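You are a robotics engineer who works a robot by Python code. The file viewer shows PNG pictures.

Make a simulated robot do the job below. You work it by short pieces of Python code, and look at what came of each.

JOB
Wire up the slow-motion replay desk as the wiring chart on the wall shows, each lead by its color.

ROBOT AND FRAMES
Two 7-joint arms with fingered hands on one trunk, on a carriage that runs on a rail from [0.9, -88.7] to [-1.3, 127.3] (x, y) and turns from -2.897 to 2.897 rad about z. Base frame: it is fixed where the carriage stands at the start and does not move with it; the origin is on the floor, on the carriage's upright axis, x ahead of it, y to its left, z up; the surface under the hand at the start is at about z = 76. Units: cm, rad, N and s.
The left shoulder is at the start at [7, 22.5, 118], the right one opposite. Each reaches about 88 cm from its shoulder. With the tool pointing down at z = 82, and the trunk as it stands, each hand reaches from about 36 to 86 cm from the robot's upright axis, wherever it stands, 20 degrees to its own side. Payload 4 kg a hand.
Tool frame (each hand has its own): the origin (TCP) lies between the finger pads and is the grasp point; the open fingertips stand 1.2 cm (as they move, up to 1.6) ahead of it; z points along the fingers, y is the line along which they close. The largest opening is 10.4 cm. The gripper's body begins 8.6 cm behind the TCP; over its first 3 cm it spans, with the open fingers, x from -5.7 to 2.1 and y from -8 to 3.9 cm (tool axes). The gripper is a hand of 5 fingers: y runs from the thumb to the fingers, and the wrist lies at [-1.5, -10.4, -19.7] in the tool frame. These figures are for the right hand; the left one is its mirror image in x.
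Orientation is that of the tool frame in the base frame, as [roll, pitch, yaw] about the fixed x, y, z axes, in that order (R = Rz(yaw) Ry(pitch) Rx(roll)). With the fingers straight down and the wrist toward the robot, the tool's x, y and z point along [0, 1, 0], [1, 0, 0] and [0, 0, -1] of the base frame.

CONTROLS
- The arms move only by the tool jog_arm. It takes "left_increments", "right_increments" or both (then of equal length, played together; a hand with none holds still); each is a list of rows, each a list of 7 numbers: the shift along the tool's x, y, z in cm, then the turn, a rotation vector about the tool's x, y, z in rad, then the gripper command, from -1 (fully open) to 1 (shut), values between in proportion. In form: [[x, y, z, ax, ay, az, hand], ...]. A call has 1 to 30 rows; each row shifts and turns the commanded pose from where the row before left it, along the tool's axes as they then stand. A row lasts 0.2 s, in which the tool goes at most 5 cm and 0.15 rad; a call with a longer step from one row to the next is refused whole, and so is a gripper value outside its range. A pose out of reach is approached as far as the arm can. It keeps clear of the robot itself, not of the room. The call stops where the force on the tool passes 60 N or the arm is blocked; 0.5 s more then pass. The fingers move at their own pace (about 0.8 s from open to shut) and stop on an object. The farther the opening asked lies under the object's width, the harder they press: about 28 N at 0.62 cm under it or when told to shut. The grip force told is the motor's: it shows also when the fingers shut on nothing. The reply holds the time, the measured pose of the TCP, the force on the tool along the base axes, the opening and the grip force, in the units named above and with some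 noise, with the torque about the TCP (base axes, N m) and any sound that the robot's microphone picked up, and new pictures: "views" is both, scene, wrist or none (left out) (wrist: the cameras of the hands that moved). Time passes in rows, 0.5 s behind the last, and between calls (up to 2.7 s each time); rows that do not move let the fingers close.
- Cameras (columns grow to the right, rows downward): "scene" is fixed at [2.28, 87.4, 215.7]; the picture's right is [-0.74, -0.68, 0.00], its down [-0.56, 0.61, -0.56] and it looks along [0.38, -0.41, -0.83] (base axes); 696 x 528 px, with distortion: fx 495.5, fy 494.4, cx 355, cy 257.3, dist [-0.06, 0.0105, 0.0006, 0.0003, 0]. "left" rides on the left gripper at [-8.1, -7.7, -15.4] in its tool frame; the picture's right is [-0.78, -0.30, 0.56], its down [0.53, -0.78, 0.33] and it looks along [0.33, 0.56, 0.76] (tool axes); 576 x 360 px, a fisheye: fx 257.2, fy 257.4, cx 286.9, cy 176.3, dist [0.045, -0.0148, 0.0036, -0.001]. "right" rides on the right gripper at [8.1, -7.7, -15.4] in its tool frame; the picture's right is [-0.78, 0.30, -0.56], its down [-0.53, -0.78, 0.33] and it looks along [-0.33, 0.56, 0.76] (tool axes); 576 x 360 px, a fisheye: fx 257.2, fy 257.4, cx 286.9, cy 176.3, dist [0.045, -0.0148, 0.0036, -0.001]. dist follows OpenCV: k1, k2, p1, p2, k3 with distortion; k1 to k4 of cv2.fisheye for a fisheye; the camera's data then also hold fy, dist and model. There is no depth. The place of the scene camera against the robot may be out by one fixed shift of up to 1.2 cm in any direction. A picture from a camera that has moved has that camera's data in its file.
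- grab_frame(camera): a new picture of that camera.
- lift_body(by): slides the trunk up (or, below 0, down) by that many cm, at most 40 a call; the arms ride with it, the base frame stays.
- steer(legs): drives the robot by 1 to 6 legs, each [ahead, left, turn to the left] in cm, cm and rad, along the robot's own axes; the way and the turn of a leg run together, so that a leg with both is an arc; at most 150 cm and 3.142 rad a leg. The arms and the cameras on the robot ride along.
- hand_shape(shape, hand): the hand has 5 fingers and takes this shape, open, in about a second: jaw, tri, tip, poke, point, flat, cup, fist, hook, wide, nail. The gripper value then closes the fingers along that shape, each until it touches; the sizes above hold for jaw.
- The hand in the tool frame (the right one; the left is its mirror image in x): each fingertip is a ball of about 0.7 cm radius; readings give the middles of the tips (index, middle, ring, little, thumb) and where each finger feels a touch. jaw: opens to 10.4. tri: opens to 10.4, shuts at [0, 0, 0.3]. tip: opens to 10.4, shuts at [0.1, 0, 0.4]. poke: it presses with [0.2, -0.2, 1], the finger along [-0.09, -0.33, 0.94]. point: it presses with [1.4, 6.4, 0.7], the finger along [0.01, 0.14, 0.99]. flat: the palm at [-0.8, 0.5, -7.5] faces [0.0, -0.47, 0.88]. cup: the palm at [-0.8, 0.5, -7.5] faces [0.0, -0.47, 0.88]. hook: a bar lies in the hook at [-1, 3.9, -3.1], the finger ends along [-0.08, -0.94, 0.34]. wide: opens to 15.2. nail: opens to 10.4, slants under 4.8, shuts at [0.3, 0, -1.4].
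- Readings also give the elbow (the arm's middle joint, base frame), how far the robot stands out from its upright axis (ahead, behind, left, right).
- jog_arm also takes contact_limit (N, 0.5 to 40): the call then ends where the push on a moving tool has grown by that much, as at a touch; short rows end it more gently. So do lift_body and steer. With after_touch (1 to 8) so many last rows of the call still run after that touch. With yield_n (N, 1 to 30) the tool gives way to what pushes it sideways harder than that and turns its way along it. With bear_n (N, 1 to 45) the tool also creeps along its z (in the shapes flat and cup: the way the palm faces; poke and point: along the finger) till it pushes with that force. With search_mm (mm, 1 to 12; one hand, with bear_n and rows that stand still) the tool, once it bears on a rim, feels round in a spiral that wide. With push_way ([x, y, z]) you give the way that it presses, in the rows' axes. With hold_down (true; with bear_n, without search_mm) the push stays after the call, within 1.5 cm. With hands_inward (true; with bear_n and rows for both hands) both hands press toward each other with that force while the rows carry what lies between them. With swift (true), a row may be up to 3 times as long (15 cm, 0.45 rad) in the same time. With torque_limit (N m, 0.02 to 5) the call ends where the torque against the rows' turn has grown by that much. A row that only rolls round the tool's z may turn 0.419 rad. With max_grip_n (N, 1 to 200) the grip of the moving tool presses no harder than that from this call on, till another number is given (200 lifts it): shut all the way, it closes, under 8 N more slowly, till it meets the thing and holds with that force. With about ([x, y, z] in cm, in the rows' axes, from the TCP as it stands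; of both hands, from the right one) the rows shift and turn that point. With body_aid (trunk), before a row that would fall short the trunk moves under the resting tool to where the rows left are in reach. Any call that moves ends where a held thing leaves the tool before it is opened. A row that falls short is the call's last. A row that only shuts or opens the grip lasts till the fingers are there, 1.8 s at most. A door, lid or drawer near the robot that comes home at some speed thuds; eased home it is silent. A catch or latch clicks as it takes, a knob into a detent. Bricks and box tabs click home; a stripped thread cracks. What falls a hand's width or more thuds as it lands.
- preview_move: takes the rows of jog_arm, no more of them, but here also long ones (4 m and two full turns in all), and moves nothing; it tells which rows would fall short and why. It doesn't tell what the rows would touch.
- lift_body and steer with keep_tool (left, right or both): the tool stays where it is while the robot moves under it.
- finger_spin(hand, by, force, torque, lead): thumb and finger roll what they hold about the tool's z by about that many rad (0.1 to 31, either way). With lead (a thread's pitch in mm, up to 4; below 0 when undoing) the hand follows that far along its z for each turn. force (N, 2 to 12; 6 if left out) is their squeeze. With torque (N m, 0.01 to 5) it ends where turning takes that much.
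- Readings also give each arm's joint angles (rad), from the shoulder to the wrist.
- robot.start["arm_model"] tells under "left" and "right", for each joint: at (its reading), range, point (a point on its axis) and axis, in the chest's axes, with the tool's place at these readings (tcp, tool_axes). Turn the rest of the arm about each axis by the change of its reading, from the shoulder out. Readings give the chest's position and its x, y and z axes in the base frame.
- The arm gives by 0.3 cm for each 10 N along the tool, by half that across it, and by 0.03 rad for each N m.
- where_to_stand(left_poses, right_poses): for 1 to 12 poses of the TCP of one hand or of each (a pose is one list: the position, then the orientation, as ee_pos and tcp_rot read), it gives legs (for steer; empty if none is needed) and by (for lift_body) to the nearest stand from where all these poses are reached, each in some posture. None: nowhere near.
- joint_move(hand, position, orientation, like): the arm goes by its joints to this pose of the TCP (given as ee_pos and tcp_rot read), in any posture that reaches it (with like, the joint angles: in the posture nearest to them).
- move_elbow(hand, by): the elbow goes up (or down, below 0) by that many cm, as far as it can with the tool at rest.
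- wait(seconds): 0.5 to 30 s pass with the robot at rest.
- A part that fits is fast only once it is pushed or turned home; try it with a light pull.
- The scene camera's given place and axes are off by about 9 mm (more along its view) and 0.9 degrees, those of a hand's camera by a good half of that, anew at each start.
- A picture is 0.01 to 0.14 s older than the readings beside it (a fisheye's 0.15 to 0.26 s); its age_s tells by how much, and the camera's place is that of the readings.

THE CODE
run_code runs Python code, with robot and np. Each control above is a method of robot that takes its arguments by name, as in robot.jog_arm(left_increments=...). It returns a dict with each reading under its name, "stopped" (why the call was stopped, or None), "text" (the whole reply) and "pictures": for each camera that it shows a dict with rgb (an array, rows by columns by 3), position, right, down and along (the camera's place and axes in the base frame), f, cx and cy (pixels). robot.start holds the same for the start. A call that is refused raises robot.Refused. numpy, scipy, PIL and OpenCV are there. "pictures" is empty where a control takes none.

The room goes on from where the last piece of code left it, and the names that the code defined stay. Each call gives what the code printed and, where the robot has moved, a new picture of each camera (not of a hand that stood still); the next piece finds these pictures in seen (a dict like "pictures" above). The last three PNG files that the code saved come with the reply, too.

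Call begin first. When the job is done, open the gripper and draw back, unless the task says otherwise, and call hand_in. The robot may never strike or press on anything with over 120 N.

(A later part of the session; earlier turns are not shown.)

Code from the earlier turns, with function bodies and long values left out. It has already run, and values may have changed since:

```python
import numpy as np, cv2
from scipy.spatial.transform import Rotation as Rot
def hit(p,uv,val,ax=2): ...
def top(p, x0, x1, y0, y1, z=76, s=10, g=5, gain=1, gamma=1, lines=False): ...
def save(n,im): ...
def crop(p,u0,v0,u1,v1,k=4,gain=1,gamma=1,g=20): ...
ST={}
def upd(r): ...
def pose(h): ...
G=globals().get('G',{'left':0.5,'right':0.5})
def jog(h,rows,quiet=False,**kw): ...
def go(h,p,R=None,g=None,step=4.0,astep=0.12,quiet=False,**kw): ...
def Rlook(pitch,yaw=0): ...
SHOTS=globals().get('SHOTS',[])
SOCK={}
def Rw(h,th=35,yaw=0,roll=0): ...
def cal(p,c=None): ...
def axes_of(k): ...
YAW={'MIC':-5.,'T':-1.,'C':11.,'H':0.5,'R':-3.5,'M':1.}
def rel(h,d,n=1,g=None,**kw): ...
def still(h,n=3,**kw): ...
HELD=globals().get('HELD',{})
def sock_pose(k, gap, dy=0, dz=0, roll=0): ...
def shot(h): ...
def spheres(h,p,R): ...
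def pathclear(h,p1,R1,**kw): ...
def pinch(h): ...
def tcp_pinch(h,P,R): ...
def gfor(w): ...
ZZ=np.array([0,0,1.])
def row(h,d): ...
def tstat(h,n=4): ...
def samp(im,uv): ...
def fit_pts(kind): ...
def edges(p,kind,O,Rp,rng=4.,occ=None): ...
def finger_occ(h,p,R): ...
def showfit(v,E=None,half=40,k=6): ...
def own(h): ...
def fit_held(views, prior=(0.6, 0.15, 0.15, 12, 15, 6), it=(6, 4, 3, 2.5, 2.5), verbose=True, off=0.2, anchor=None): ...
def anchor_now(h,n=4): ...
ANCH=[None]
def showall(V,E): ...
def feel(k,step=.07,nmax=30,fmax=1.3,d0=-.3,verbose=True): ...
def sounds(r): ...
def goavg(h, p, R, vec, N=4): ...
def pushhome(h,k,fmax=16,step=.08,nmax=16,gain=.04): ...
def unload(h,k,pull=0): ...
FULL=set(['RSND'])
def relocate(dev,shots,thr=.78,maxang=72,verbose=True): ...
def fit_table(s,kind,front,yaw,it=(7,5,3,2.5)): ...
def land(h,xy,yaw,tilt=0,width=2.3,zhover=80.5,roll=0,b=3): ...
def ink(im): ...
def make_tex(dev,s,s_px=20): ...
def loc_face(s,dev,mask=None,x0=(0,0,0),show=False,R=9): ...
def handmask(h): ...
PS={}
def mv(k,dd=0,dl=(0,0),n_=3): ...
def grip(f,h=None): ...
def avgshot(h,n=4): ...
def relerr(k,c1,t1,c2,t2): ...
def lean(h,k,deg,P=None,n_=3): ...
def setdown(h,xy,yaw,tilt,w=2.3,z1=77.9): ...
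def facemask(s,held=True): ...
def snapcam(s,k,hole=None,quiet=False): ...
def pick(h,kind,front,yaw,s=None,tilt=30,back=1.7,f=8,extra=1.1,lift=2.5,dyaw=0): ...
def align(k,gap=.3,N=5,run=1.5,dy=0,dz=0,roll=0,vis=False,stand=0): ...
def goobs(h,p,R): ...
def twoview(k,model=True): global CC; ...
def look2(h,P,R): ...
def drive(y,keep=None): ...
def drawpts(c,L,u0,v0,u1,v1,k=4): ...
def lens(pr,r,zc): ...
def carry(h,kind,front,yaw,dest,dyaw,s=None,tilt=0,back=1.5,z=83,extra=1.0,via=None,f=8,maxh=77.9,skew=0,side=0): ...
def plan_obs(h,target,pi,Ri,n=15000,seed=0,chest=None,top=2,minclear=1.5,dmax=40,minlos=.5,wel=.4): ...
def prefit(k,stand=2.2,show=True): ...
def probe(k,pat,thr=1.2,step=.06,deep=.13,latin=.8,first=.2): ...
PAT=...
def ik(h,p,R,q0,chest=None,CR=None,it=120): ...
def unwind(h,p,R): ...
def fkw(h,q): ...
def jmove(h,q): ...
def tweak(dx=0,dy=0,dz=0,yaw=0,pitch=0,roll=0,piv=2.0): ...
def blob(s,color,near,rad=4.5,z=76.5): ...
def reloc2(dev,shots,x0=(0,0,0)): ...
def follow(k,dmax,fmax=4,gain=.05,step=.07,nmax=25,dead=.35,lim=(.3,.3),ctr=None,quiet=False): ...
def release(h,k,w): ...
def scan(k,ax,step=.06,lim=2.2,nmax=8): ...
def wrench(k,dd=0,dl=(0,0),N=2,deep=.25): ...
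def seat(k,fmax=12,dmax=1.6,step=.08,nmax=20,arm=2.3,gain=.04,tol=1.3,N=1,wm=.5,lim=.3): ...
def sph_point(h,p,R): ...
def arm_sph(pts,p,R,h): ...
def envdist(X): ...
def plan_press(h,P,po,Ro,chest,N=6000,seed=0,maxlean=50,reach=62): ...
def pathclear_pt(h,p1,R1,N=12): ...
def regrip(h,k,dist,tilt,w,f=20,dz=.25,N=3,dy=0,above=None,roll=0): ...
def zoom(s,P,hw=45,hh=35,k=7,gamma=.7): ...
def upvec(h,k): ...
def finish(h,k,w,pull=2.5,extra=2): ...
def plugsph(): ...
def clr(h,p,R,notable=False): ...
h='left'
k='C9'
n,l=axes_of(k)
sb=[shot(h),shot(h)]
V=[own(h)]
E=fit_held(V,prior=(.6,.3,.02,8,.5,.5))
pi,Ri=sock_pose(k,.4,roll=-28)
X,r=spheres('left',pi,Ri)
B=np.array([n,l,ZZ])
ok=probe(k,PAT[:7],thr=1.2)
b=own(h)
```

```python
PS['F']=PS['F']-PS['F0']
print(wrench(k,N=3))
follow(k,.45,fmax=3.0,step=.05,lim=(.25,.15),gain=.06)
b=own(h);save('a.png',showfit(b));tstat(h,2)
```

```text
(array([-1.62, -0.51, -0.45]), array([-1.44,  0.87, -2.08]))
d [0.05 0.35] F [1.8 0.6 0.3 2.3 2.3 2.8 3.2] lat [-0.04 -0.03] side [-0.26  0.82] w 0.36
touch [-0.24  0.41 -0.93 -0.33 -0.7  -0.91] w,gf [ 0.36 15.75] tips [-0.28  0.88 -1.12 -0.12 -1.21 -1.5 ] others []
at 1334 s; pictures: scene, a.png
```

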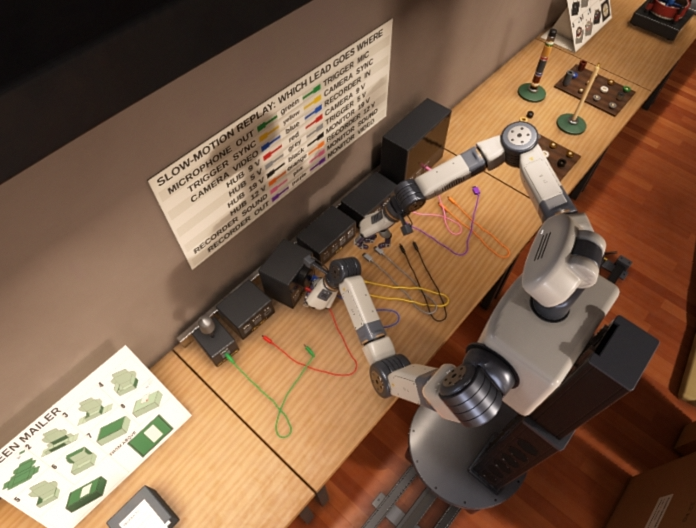

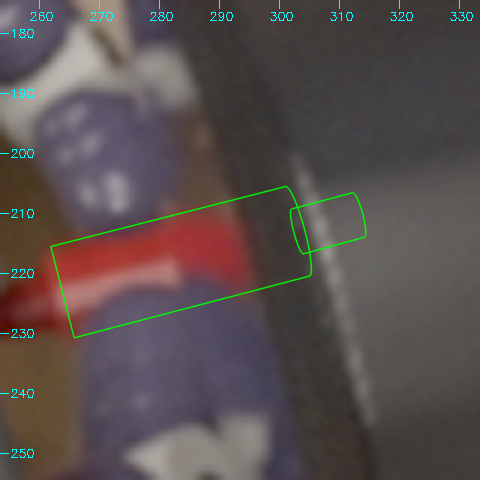

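```python
a=avgshot('right',3);save('a.png',zoom(a,SOCK[k]-n*1,40,30,8));print(cal(a)['position'])
out=[]
for d in((0,0),(.08,0),(-.16,0),(.08,.08),(0,-.16),(0,.08)):
    F=mv(k,0,d,n_=5);out.append(np.r_[PS['lat'],F-PS['F0']])
print(np.round(out,2))
```

```text
[ 45.41  20.25 109.42]
[[-0.04 -0.03 -3.31 -0.75  0.66]
 [ 0.04 -0.03 -2.66 -1.18  0.78]
 [-0.12 -0.03 -2.65  0.01  0.74]
 [-0.04  0.05 -3.45 -0.84 -0.12]
 [-0.04 -0.11 -2.36 -1.03  0.47]
 [-0.04 -0.03 -2.83 -0.58  0.02]]
at 1342 s; pictures: scene, a.png
```

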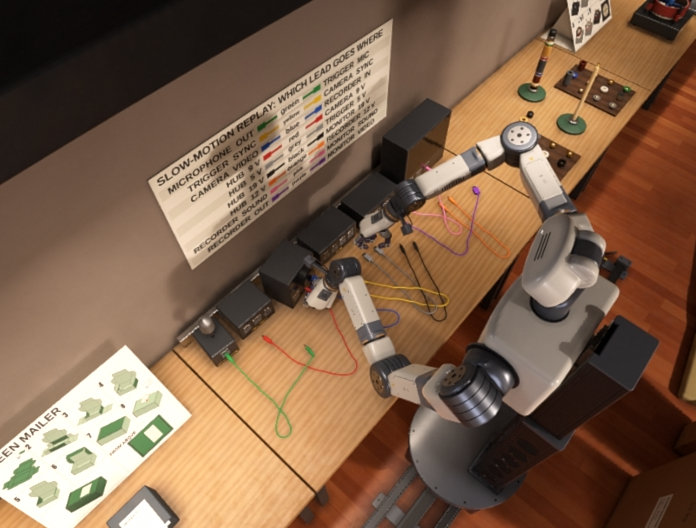

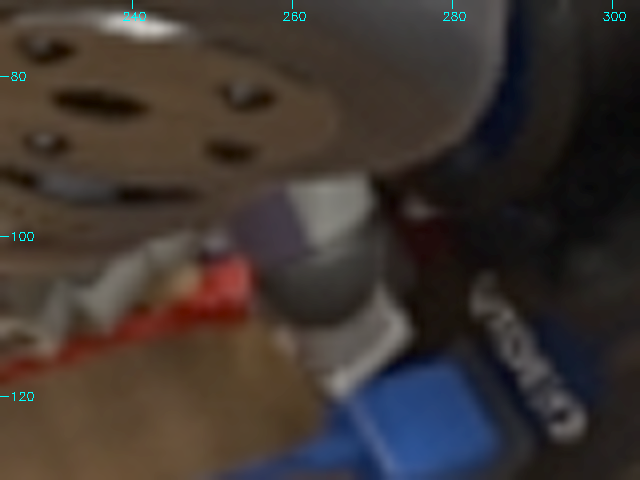

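```python
follow(k,.66,fmax=5.2,step=.05,lim=(.15,.12),gain=.05)
b=own(h);save('a.png',showfit(b));tstat(h,2)
```

```text
d [0.4 0.6] F [3.3 3.8 4.7 5.1 6.9] lat [-0.01 -0.03] side [-0.37  0.18] w 0.38
touch [-0.21  0.44 -0.83 -0.32 -0.71 -0.9 ] w,gf [ 0.38 15.25] tips [-0.47  0.9  -1.27 -0.23 -1.19 -1.48] others []
at 1347 s; pictures: scene, a.png
```

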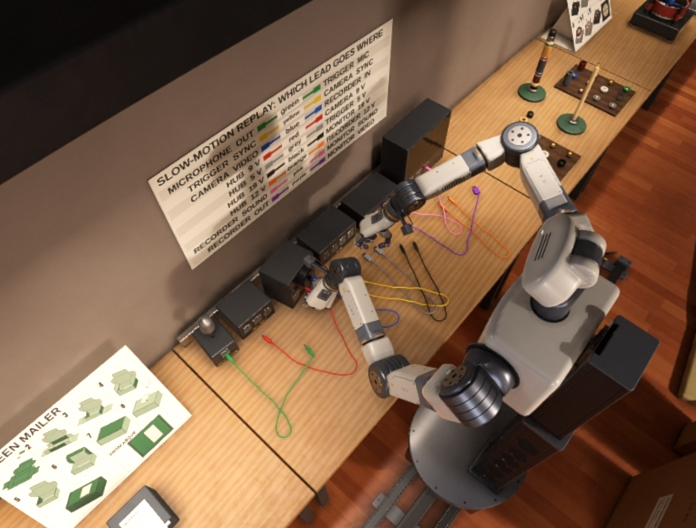

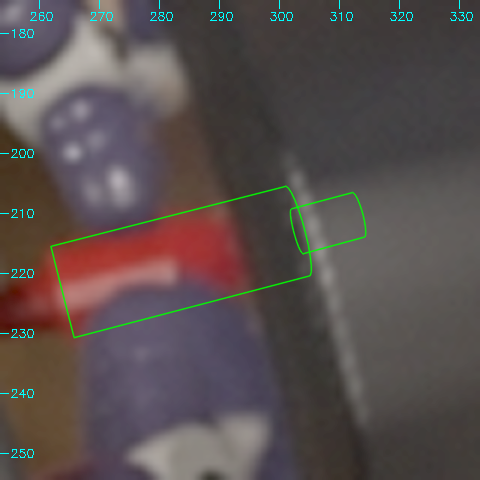

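```python
out=[]
for i in range(5):
    F=mv(k,-.08,n_=4);out.append(np.r_[PS['d'],PS['lat'],F-PS['F0']])
for d in((.15,0),(-.3,0),(.15,.15),(0,-.3),(0,.15)):
    F=mv(k,0,d,n_=5);out.append(np.r_[PS['d'],PS['lat'],F-PS['F0']])
print(np.round(out,2))
```

```text
[[ 0.52 -0.01 -0.03 -3.84 -0.49  0.2 ]
 [ 0.44 -0.01 -0.03 -2.83 -0.54  0.02]
 [ 0.36 -0.01 -0.03 -2.75 -1.   -0.02]
 [ 0.28 -0.01 -0.03 -0.73 -0.91  0.22]
 [ 0.2  -0.01 -0.03  0.93 -0.77  0.37]
 [ 0.2   0.14 -0.03  1.06 -1.3   0.6 ]
 [ 0.2  -0.16 -0.03 -0.5   0.32 -0.41]
 [ 0.2  -0.01  0.12 -1.07 -0.06 -0.79]
 [ 0.2  -0.01 -0.18  0.23 -0.55  1.  ]
 [ 0.2  -0.01 -0.03  0.47 -0.37 -0.12]]
at 1359 s; pictures: scene
```

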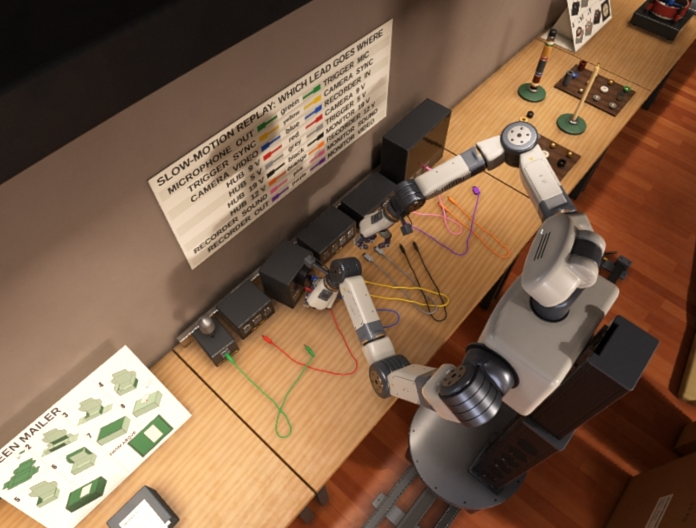

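```python
mv(k,0,(-.09,0))
seat(k,fmax=12,dmax=1.4,step=.08,wm=.4,nmax=22,lim=.25,arm=2.4)
b=own(h);save('a.png',showfit(b));tstat(h,2)
```

```text
d 0.20 [-0.1  -0.03] F [-0.5  0.  -0.2] M [ 2. -2.] w 0.39
d 0.28 [-0.09 -0.02] F [-2.   0.6 -0.6] M [1. 2.] w 0.38
d 0.36 [-0.09 -0.03] F [-0.2  0.2  0.4] M [ 2. -4.] w 0.42
d 0.44 [-0.06 -0.01] F [-3.3  0.4 -0.4] M [-0. -2.] w 0.41
d 0.52 [-0.03 -0.02] F [-4.6 -0.2 -0. ] M [-2. -1.] w 0.42
d 0.60 [-0.03 -0.03] F [-4.7 -0.6 -0.5] M [-3.  2.] w 0.42
d 0.68 [-0.06 -0.06] F [-6.8 -0.9  0.2] M [ 5. -4.] w 0.42
d 0.76 [-0.05 -0.02] F [-7.8 -0.6 -0.1] M [1. 1.] w 0.43
d 0.84 [-0.07 -0.01] F [-8.2 -0.5 -0.2] M [1. 2.] w 0.43
d 0.92 [-0.1  -0.02] F [-9.6 -0.6  0.1] M [ 1. -3.] w 0.43
d 1.00 [-0.09 -0.01] F [-10.2  -0.1  -0.4] M [-0.  0.] w 0.43
d 1.08 [-0.1  -0.02] F [-9.9 -0.6  0.3] M [ 6. -1.] w 0.44
d 1.16 [-0.11  0.03] F [-10.2  -0.6  -0.3] M [ 3. -2.] w 0.44
d 1.24 [-0.11  0.05] F [-9.6  0.4 -0.7] M [3. 1.] w 0.44
d 1.32 [-0.1   0.05] F [-10.8   0.1  -0.8] M [2. 0.] w 0.44
d 1.40 [-0.1   0.04] F [-10.8  -0.5  -0.2] M [ 5. -2.] w 0.42
snap False
touch [-0.22  0.44 -1.01 -0.17 -0.69 -1.09] w,gf [ 0.42 15.9 ] tips [-0.41  0.84 -1.34 -0.2  -1.14 -1.47] others []
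at 1375 s; pictures: scene, left, a.png
```

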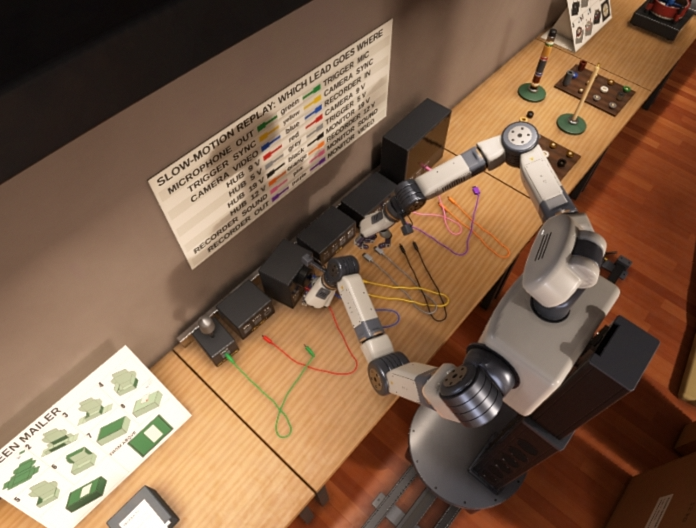

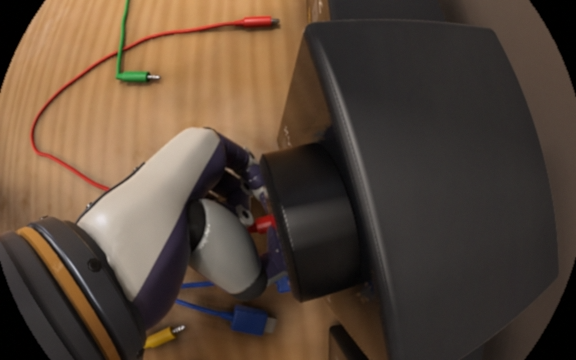

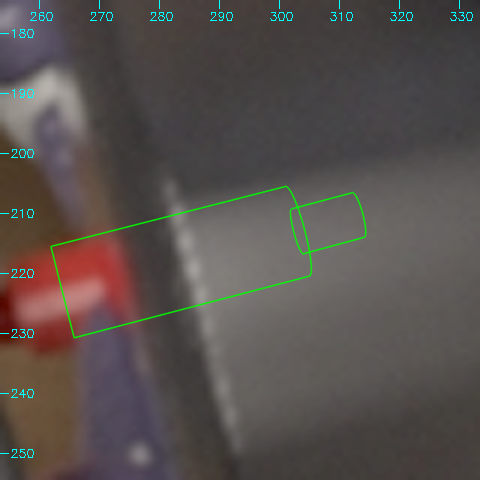

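```python
out=[]
for i in range(9):
    F=mv(k,-.09,n_=3);out.append(np.r_[PS['d'],PS['lat'],F])
    if F[0]>2: break
print(np.round(out,2))
unload(h,k)
b=own(h);save('a.png',showfit(b));tstat(h,2)
```

```text
[[ 1.31 -0.1   0.04 -9.19  0.38 -0.43]
 [ 1.22 -0.1   0.04 -7.3   1.03 -0.63]
 [ 1.13 -0.1   0.04 -6.09 -0.23 -0.55]
 [ 1.04 -0.1   0.04 -4.45  0.27 -0.38]
 [ 0.95 -0.1   0.04 -2.09  1.54 -0.78]
 [ 0.86 -0.1   0.04 -2.38  1.03 -0.8 ]
 [ 0.77 -0.1   0.04  0.7   0.39  1.09]
 [ 0.68 -0.1   0.04  0.91 -0.42  1.29]
 [ 0.59 -0.1   0.04  2.98 -0.15  1.23]]
force [0.09 0.72 0.65]
touch [-0.16  0.44 -0.99 -0.15 -0.72 -1.1 ] w,gf [0.39 7.05] tips [-0.31  0.91 -1.29 -0.27 -1.3  -1.44] others []
at 1386 s; pictures: scene, a.png
```

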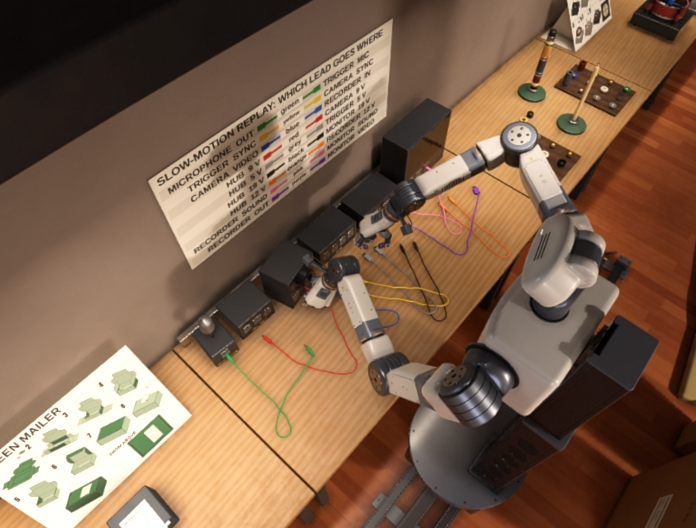

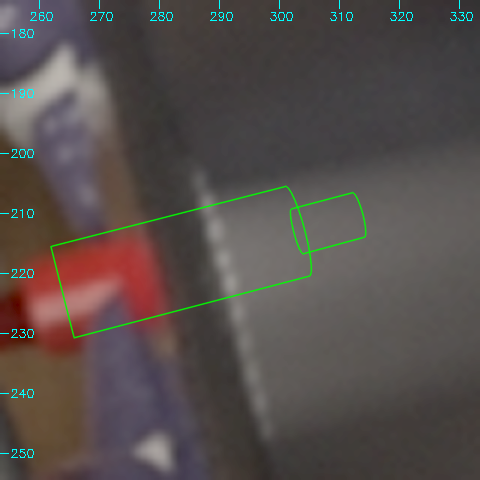

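```python
def release(h,k,w):
    n,l=axes_of(k);U=upvec(h,k);G[h]=gfor(w);still(h,n=4,quiet=True);HELD['on']=False;FULL.add(k)
    jog(h,[row(h,-n*.35+U*.45)]*4,quiet=True,contact_limit=4);rel(h,-n*4+U*1.,n=3,quiet=True)
release(h,k,2.2)
R=Rw(h,40,20,0);p=tcp_pinch(h,SOCK[k]-n*6+l*-2+[0,0,3],R);print(pathclear(h,p,R));go(h,p,R,step=2,quiet=True);upd(robot.wait(seconds=.5))
a=avgshot(h,3);b=avgshot('right',3)
save('a.png',np.hstack([zoom(a,SOCK[k]-n*1.,40,32,8),zoom(b,SOCK[k]-n*1.,32,32,8)]))
```

```text
(3.28, 'lens', 0)
left p=[62.18 36.7  81.71] F=[0.  0.4 0.1] w=2.21 gf=0.1 | left hand out of reach, approached as far as the arm can: row 5 (row 5: the arm would meet the other arm; short by 0.6 cm and 0.087 rad) err 0.51 cm 0.092 rad
at 1392 s; pictures: scene, left, a.png
```

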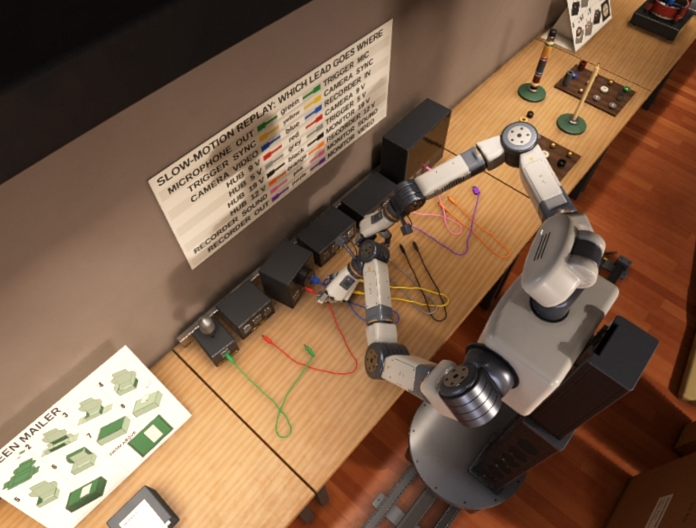

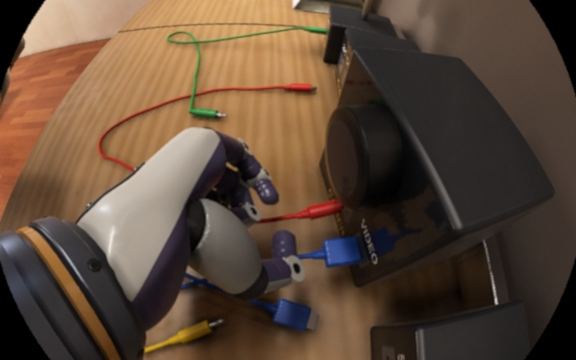

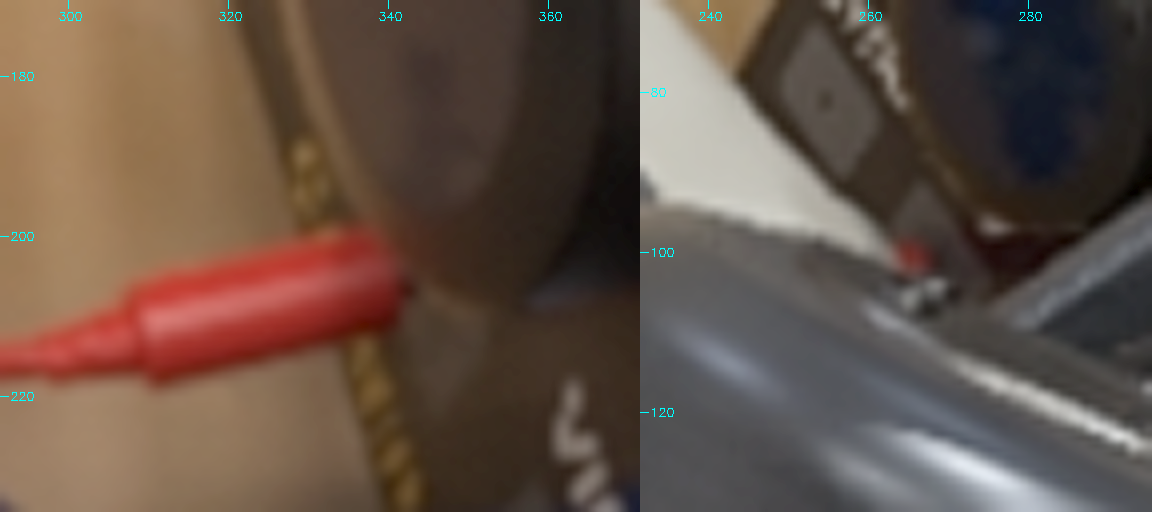

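```python
c=cal(a);B=np.array([n,l,ZZ])
for uv in((310.3,212.2),(340,205.6)): print(B@(np.array(hit(c,uv,80.0))-SOCK[k]))
rel('right',[0,-14,0],n=4,quiet=True)
R=Rw(h,42,YAW['C'],-24)
for d in(2.3,1.8): print(clr(h,tcp_pinch(h,SOCK[k]-n*d+[0,0,.15],R),R))
FULL.discard(k)
for d in(2.3,1.8): print(clr(h,tcp_pinch(h,SOCK[k]-n*d+[0,0,.15],R),R))
FULL.add(k)
```

```text
[-3.11 -0.43 -0.01]
[-0.39 -0.26 -0.01]
[(-0.26, 'plug', 1), (0.81, 'lens', 3)]
[(-0.21, 'plug', 1), (0.45, 'lens', 3)]
[(0.3, 'plug', 2), (0.81, 'lens', 3)]
[(0.31, 'plug', 2), (0.45, 'lens', 3)]
at 1394 s; pictures: scene, right
```

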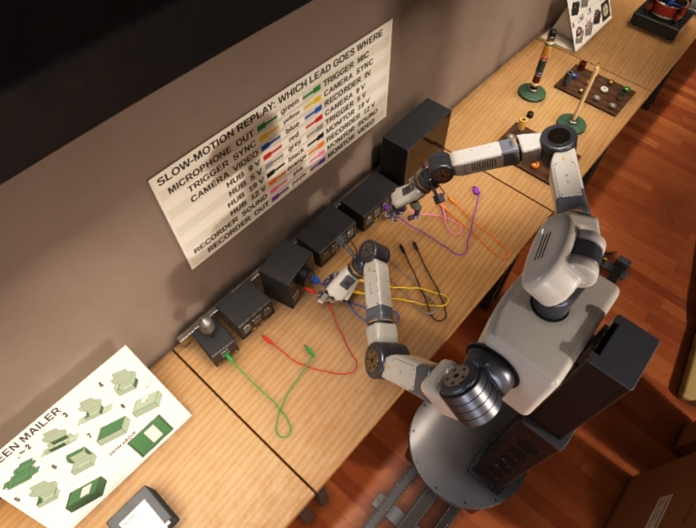

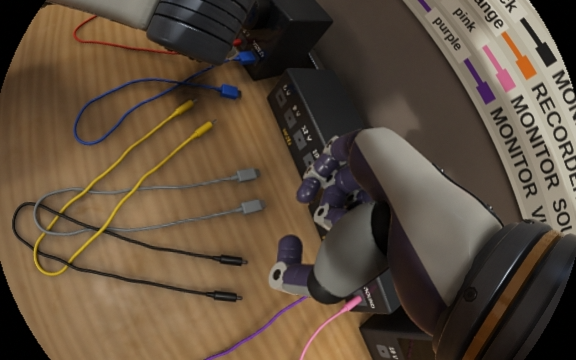

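```python
regrip(h,k,2.35,42,2.2,f=23,dz=.05,dy=-.15,above=2.2,roll=-26)
tstat(h,2)
seat(k,fmax=14,dmax=1.2,step=.08,wm=.5,nmax=24,lim=.35,arm=2.5)
b=own(h);tstat(h,2)
```

```text
left p=[66.07 38.61 78.97] F=[-0.82  1.58  0.19] w=0.37 gf=23.0 | left_touch: [[-0.43, 0.44, -0.69], -, -, -, [-0.2, -0.64, -0.94]]
touch [-0.38  0.55 -0.7  -0.25 -0.74 -0.91] w,gf [ 0.37 23.1 ] tips [-0.38  0.9  -1.23 -0.18 -1.26 -1.42] others []
d 0.00 [0. 0.] F [0.3 2.5 1.1] M [ 1. -3.] w 0.37
d 0.08 [0.08 0.03] F [-2.   1.3  0.2] M [3. 0.] w 0.34
d 0.16 [0.1  0.06] F [-0.7  1.5  0.4] M [ 1. -8.] w 0.34
d 0.16 [0.19 0.07] F [-1.6  1.1  0.3] M [ 1. -4.] w 0.28
d 0.24 [0.24 0.09] F [-2.6 -0.3  0.2] M [ 4. -2.] w 0.35
d 0.32 [0.26 0.12] F [-5.6  0.5 -0.6] M [3. 2.] w 0.36
d 0.40 [0.25 0.13] F [-7.  -0.5 -0.6] M [-2.  4.] w 0.36
d 0.48 [0.21 0.11] F [-8.4  0.2 -1. ] M [7. 2.] w 0.36
d 0.56 [0.2  0.14] F [-8.6  0.2 -1.6] M [-0.  6.] w 0.34
d 0.64 [0.15 0.1 ] F [-10.9   1.6   0.2] M [ 7. -2.] w 0.34
d 0.72 [0.2  0.16] F [-10.8   0.5  -1. ] M [4. 1.] w 0.34
d 0.80 [0.2  0.17] F [-11.2   0.3  -0.9] M [4. 1.] w 0.36
d 0.88 [0.2  0.18] F [-10.9   0.2  -1.8] M [2. 2.] w 0.34
d 0.96 [0.19 0.17] F [-12.4  -0.2  -1.4] M [6. 3.] w 0.35
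d 1.04 [0.16 0.19] F [-13.6   0.6  -1.2] M [8. 1.] w 0.35
d 1.12 [0.17 0.22] F [-12.9   0.5  -0.9] M [ 3. -0.] w 0.35
d 1.20 [0.18 0.23] F [-14.    0.8  -1. ] M [5. 1.] w 0.36
d 1.28 [0.19 0.25] F [-11.7  -0.   -1.9] M [2. 1.] w 0.39
snap False
touch [-0.29  0.49 -0.9  -0.15 -0.65 -0.99] w,gf [ 0.39 23.15] tips [-0.29  0.95 -1.2  -0.03 -1.06 -1.51] others []
at 1425 s; pictures: scene, left
```

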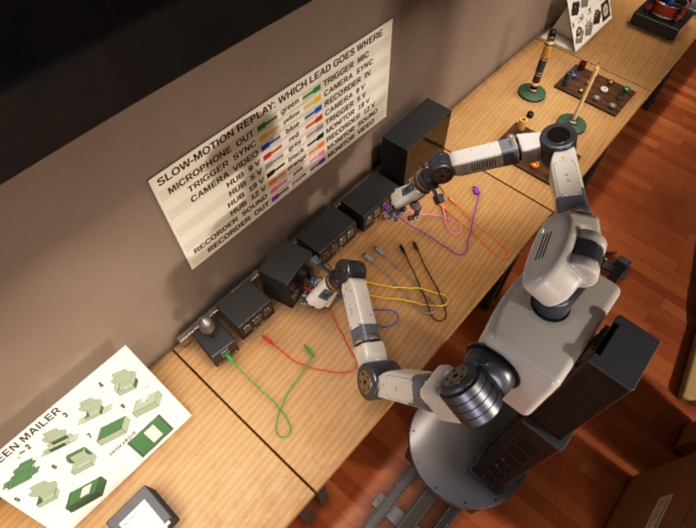

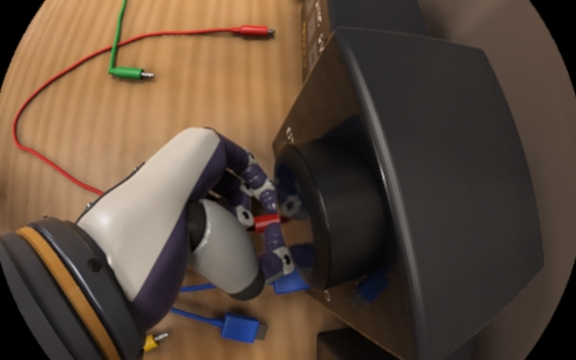

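```python
a=avgshot(h,3);b=avgshot('right',4)
print(clr(h,*pose(h)),B@(a['tcp']+a['R']@pinch(h)-SOCK[k]))
prevs=[s_ for s_ in SHOTS if s_['cam']=='left'][-9]
save('a.png',np.hstack([crop(a,235,180,325,250,k=7,gamma=.7),zoom(b,SOCK[k]-n*1.,35,35,7)]))
save('b.png',np.hstack([top(cal(x),64,82,30,50,z=91.2,s=30,g=1,gamma=.6) for x in(sb[0],a)]))
```

```text
[(-0.42, 'plug', 1), (-0.12, 'lens', 3)] [-1.47  0.05  0.04]
at 1425 s; pictures: a.png, b.png
```

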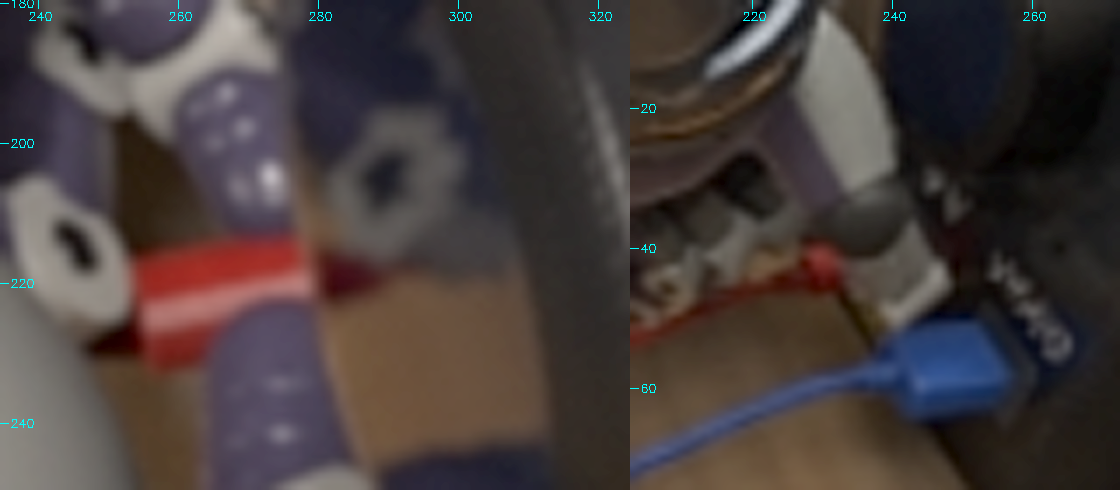

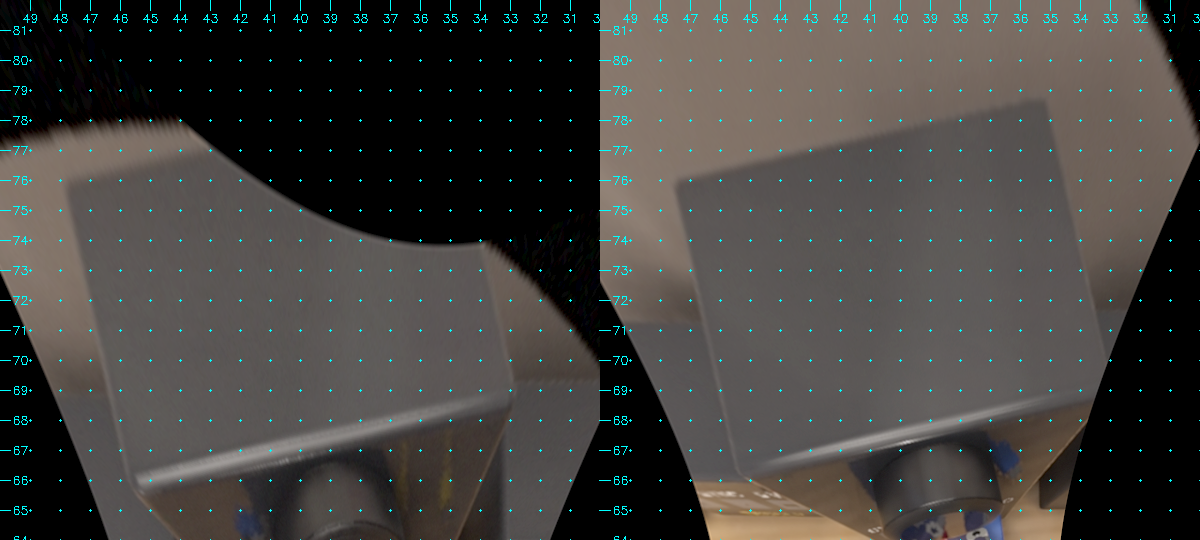

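```python
def wrench(k,dd=0,dl=(0,0),N=2,deep=.25):
    h=HELD['h'];n,l=axes_of(k);B=np.array([n,l,ZZ]);Fs=[];Ms=[]
    for i in range(N):
        F=mv(k,dd,dl) if i==0 else mv(k,0,n_=3)
        Fs.append(F);Ms.append(np.array(ST[h+'_moment'])*100)
        t=ST.get(h+'_touch')
        if t and t[0] and t[4]: PS['ax']=.7*PS.get('ax',(np.array(t[0])+t[4])/2)+.3*(np.array(t[0])+t[4])/2
        if PS.get('snap'): break
    p,R=pose(h);c=R@PS['ax'];dist=np.clip((SOCK[k]-p-c)@n,1,4)
    F=np.mean(Fs,0);M=B@np.mean(Ms,0)+np.cross(-(B@c+[dist+deep,0,0]),F);return F,M
unload(h,k)
PS.pop('ax',None)
regrip(h,k,2.45,44,2.0,f=27,dz=.1,dy=.03,roll=-26)
tstat(h,2)
seat(k,fmax=11,dmax=1.0,step=.1,wm=.85,nmax=16,lim=.35,arm=2.6,N=2,tol=1.0)
tstat(h,2);a=avgshot(h,2);save('a.png',crop(a,235,180,325,250,k=7,gamma=.7))
```

```text
force [-0.78  0.36 -0.06]
left p=[65.97 38.75 79.05] F=[-0.33  0.35  0.85] w=0.44 gf=12.0 | left_touch: [[0.07, 0.29, -0.79], -, -, -, [-0.07, -0.85, -0.81]]
touch [ 0.01  0.32 -0.89 -0.14 -0.91 -0.79] w,gf [ 0.44 12.5 ] tips [-0.41  0.79 -1.34 -0.25 -1.34 -1.46] others []
d 0.00 [0. 0.] F [-0.4 -0.2  1.2] M [ 2. -4.] w 0.44
d 0.10 [0.05 0.03] F [-2.5 -0.6  0.4] M [ 2. -2.] w 0.31
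d 0.20 [0.07 0.06] F [-5.1 -0.8 -0.1] M [-1. -4.] w 0.31
d 0.30 [0.12 0.05] F [-7.  -1.2 -0.1] M [-0.  2.] w 0.32
d 0.40 [0.09 0.04] F [-9.  -0.6 -0.4] M [-0.  2.] w 0.32
d 0.50 [0.06 0.03] F [-9.6 -0.7 -0.5] M [-1.  3.] w 0.32
d 0.60 [0.02 0.02] F [-10.9  -0.3  -0.2] M [-3.  0.] w 0.32
d 0.70 [ 0.01 -0.01] F [-12.5   0.    0. ] M [ 2. -3.] w 0.32
d 0.70 [0.06 0.02] F [-13.5  -0.9   0.3] M [2. 1.] w 0.32
snap False
touch [ 0.01  0.33 -0.72 -0.1  -0.81 -0.8 ] w,gf [ 0.32 27.4 ] tips [-0.4   0.81 -1.26 -0.21 -1.26 -1.34] others []
at 1456 s; pictures: scene, left, a.png
```

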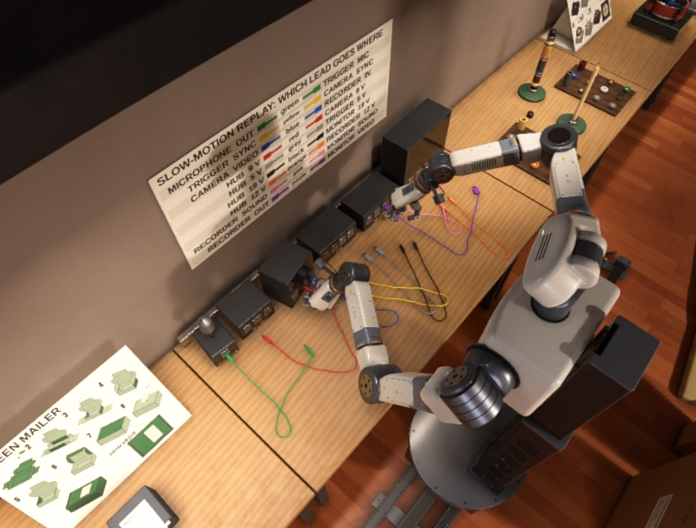

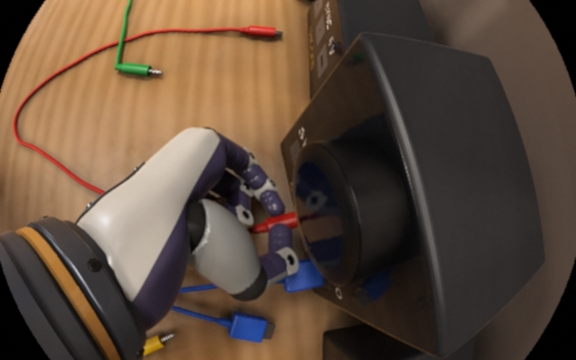

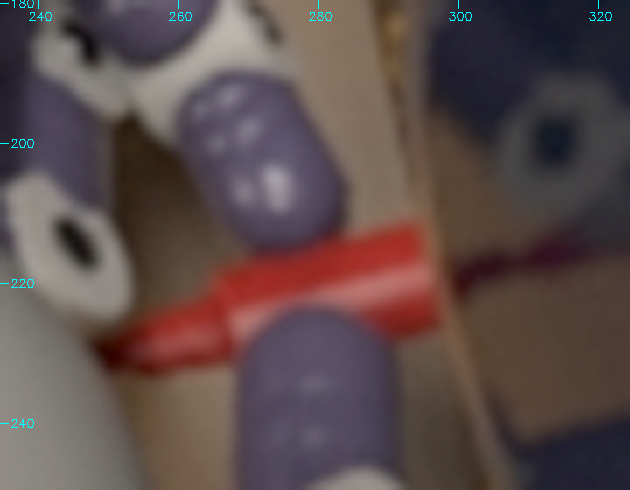

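```python
a0=a
seat(k,fmax=18,dmax=1.25,step=.07,wm=.85,nmax=12,lim=.2,arm=2.6,N=2,tol=1.1)
tstat(h,2);a=avgshot(h,2);save('a.png',crop(a,235,180,325,250,k=7,gamma=.7))
save('b.png',np.hstack([top(cal(x),64,82,30,50,z=91.2,s=30,g=1,gamma=.6) for x in(a0,a)]))
```

```text
d 0.70 [0.06 0.02] F [-13.6  -1.1   0.1] M [-0.  3.] w 0.32
d 0.77 [0.01 0.01] F [-10.3  -0.1   0.5] M [2. 3.] w 0.29
d 0.84 [-0.02  0.04] F [-10.7   0.8  -0.6] M [1. 1.] w 0.29
d 0.91 [-0.03  0.05] F [-10.9   1.3  -0.6] M [-0.  1.] w 0.29
d 0.98 [-0.03  0.05] F [-12.5   0.9  -1. ] M [ 2. -0.] w 0.29
d 1.05 [-0.02  0.07] F [-12.4   0.7  -0.7] M [-1.  1.] w 0.29
d 1.12 [-0.03  0.05] F [-14.1   0.4   0.2] M [2. 1.] w 0.32
d 1.19 [-0.04  0.08] F [-15.1   1.6  -0.5] M [ 1. -3.] w 0.32
  at 1.26 ['heard: snap']
d 1.26 [0.01 0.09] F [-12.1   0.7  -0.8] M [6. 2.] w 0.32
snap True
touch [-0.08  0.41 -0.83 -0.12 -0.78 -0.9 ] w,gf [ 0.32 27.15] tips [-0.4   0.81 -1.26 -0.08 -1.14 -1.48] others []
at 1472 s; pictures: scene, left, a.png, b.png
```

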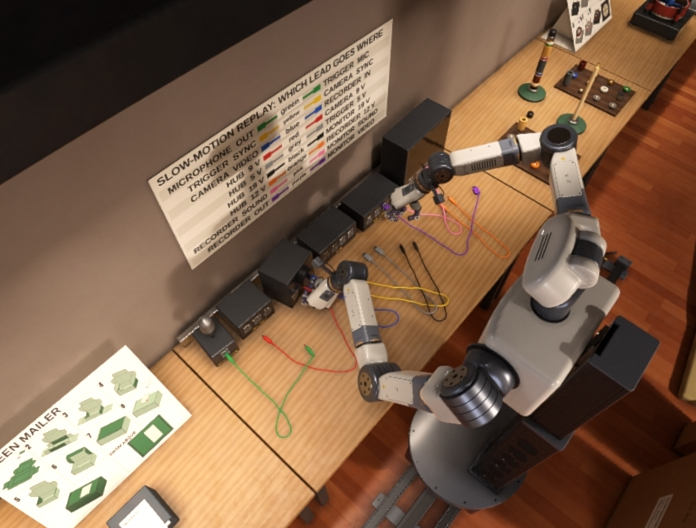

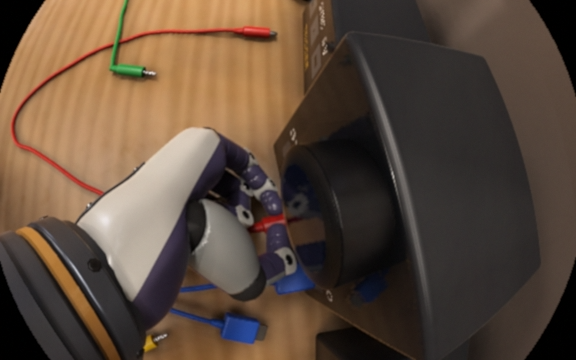

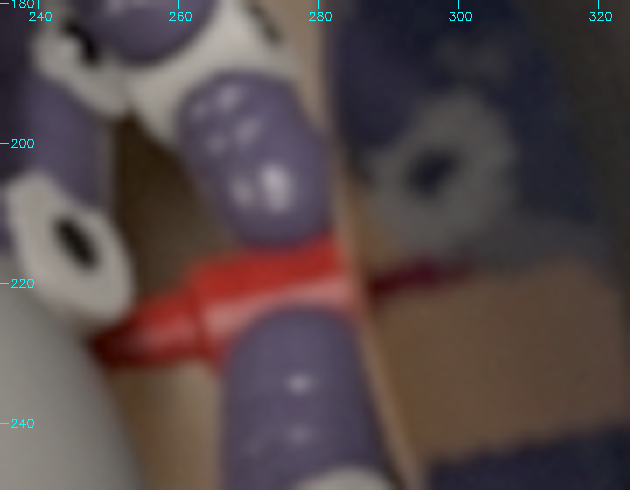

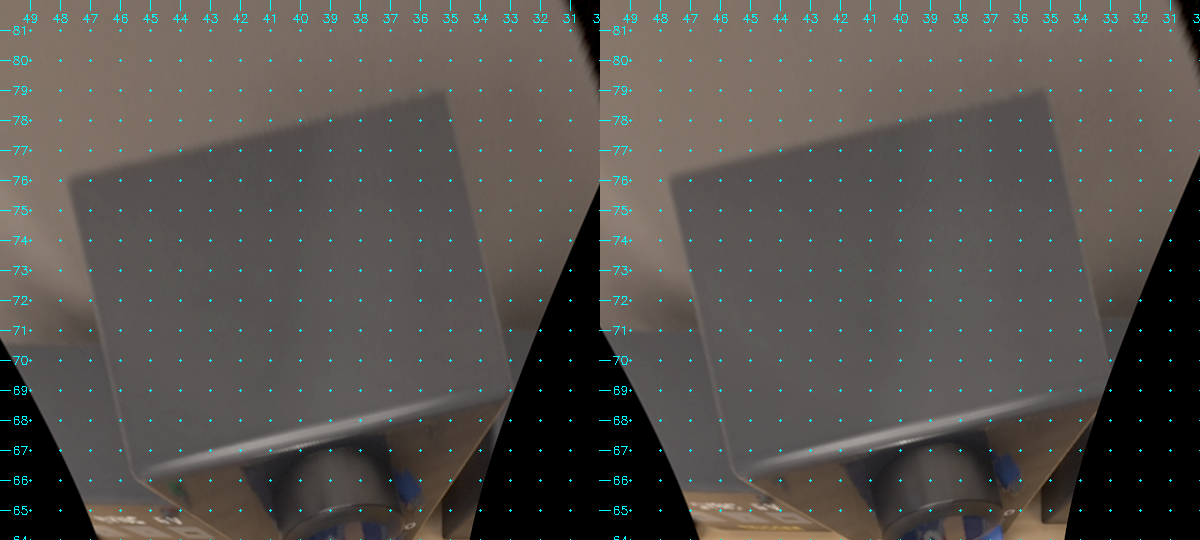

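```python
def selfclr(h,p,R):
    o='left' if h=='right' else 'right';Xo,ro=spheres(o,*pose(o));w=Xo[17];e=np.array(ST[o+'_elbow'])
    Xo=np.vstack([Xo,[w+(e-w)*t for t in(.25,.5,.75,1)]]);ro=np.r_[ro,4.8,4.8,5.5,7];X,r=spheres(h,p,R)
    return float((np.linalg.norm(X[:,None]-Xo[None],axis=2)-r[:,None]-ro[None]).min())
def pc(h,p1,R1,N=10,notable=False):
    p0,R0=pose(h);w=Rot.from_matrix(R1@R0.T).as_rotvec();best=(99,);bs=99
    for t in np.linspace(0,1,N+1)[1:]:
        p,R=p0+(p1-p0)*t,Rot.from_rotvec(w*t).as_matrix()@R0;best=min(best,clr(h,p,R,notable)[0]);bs=min(bs,selfclr(h,p,R))
    return best,round(bs,1)
def sgo(h,P,R,lim=.8,pin=True,**kw):
    p=tcp_pinch(h,P,R) if pin else np.array(P,float);c,s_=pc(h,p,R)
    if c[0]<lim or s_<3: raise Exception('blocked %s self %s'%(c,s_))
    kw.setdefault('quiet',True);return go(h,p,R,**kw)
finish(h,k,2.2,extra=1)
sgo(h,[54,49,86],Rlook(20,0));upd(robot.wait(seconds=.5));s1=avgshot(h,3)
relocate('C',[s1])
save('a.png',zoom(s1,SOCK[k]-n*1.,40,32,8))
save('b.png',top(cal(shot('scene')),20,80,-5,80,z=76.5,s=11))
```

```text
bottom [-11.82   1.37  -0.97]
force [-0.42  0.38  0.79]
force [ 2.33 -0.44  0.2 ]
force [0.65 0.08 0.3 ]
C 1 obs, moved [ 0.53 -0.04 -0.34] rms 0.19
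{'CSYNC': array([67.12, 43.33, 79.98]), 'C9': array([67.95, 39.24, 80.01]), 'CVID': array([68.89, 35.14, 79.98])} yaw 12.2
at 1493 s; pictures: scene, left, a.png, b.png
```

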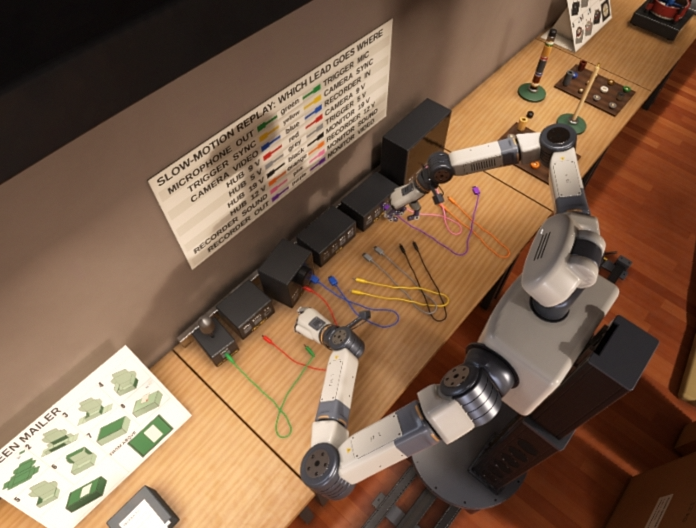

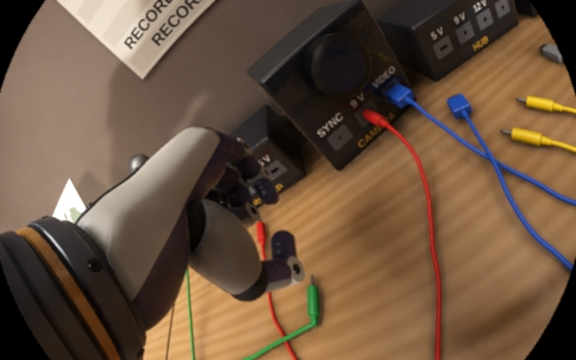

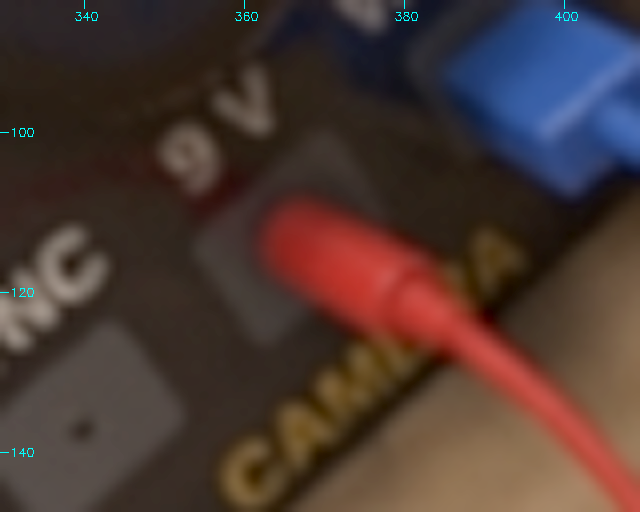

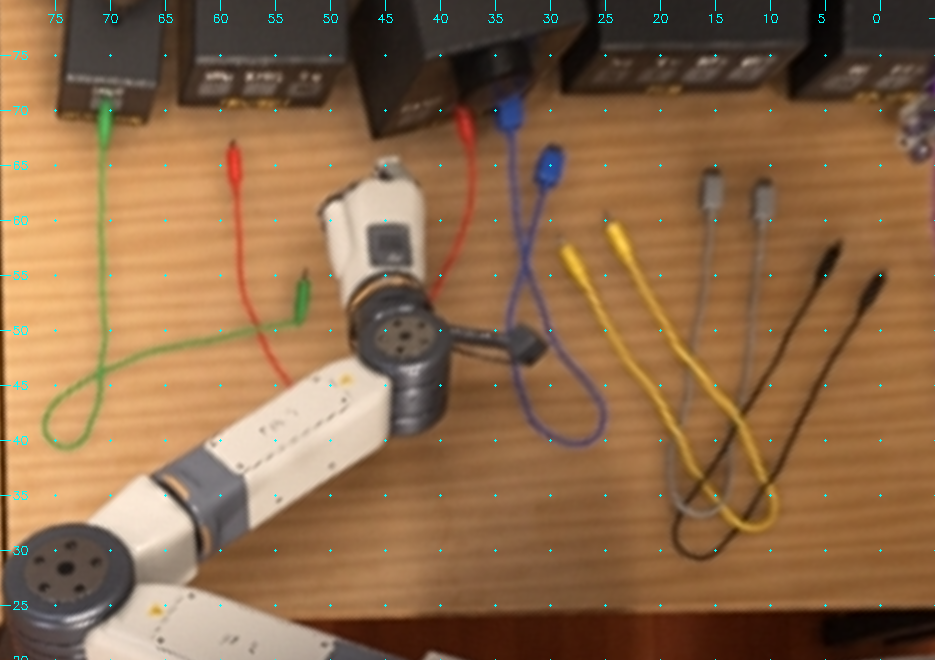

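```python
h='left';R=Rw(h,0,-5);G[h]=gfor(2.2)
sgo(h,[50,54,82.5],R);upd(robot.wait(seconds=.5));s=avgshot(h,2)
fr,yw=blob(s,'green',(52.5,52.4),rad=3.2);O,yw,E=fit_table(s,'jack',fr,yw)
save('a.png',top(cal(s),44,68,44,66,z=76.5,s=30,g=2))
for xy,y_ in(((O[0]-1.6,O[1]),yw),((60.5,65.8),-8)):
    R=Rw(h,0,y_);print(clr(h,tcp_pinch(h,[*xy,76.7],R),R,True))
```

```text
blob green [51.64 52.47] front [53.23 52.24] yaw -8 len 3.5
on table: front [53.27 52.24] yaw -7.3 n 85
[(5.12, 'lens', 18), (6.13, 'C', 18)]
[(1.59, 'plug', 7), (5.41, 'T', 18)]
at 1497 s; pictures: scene, left, a.png
```

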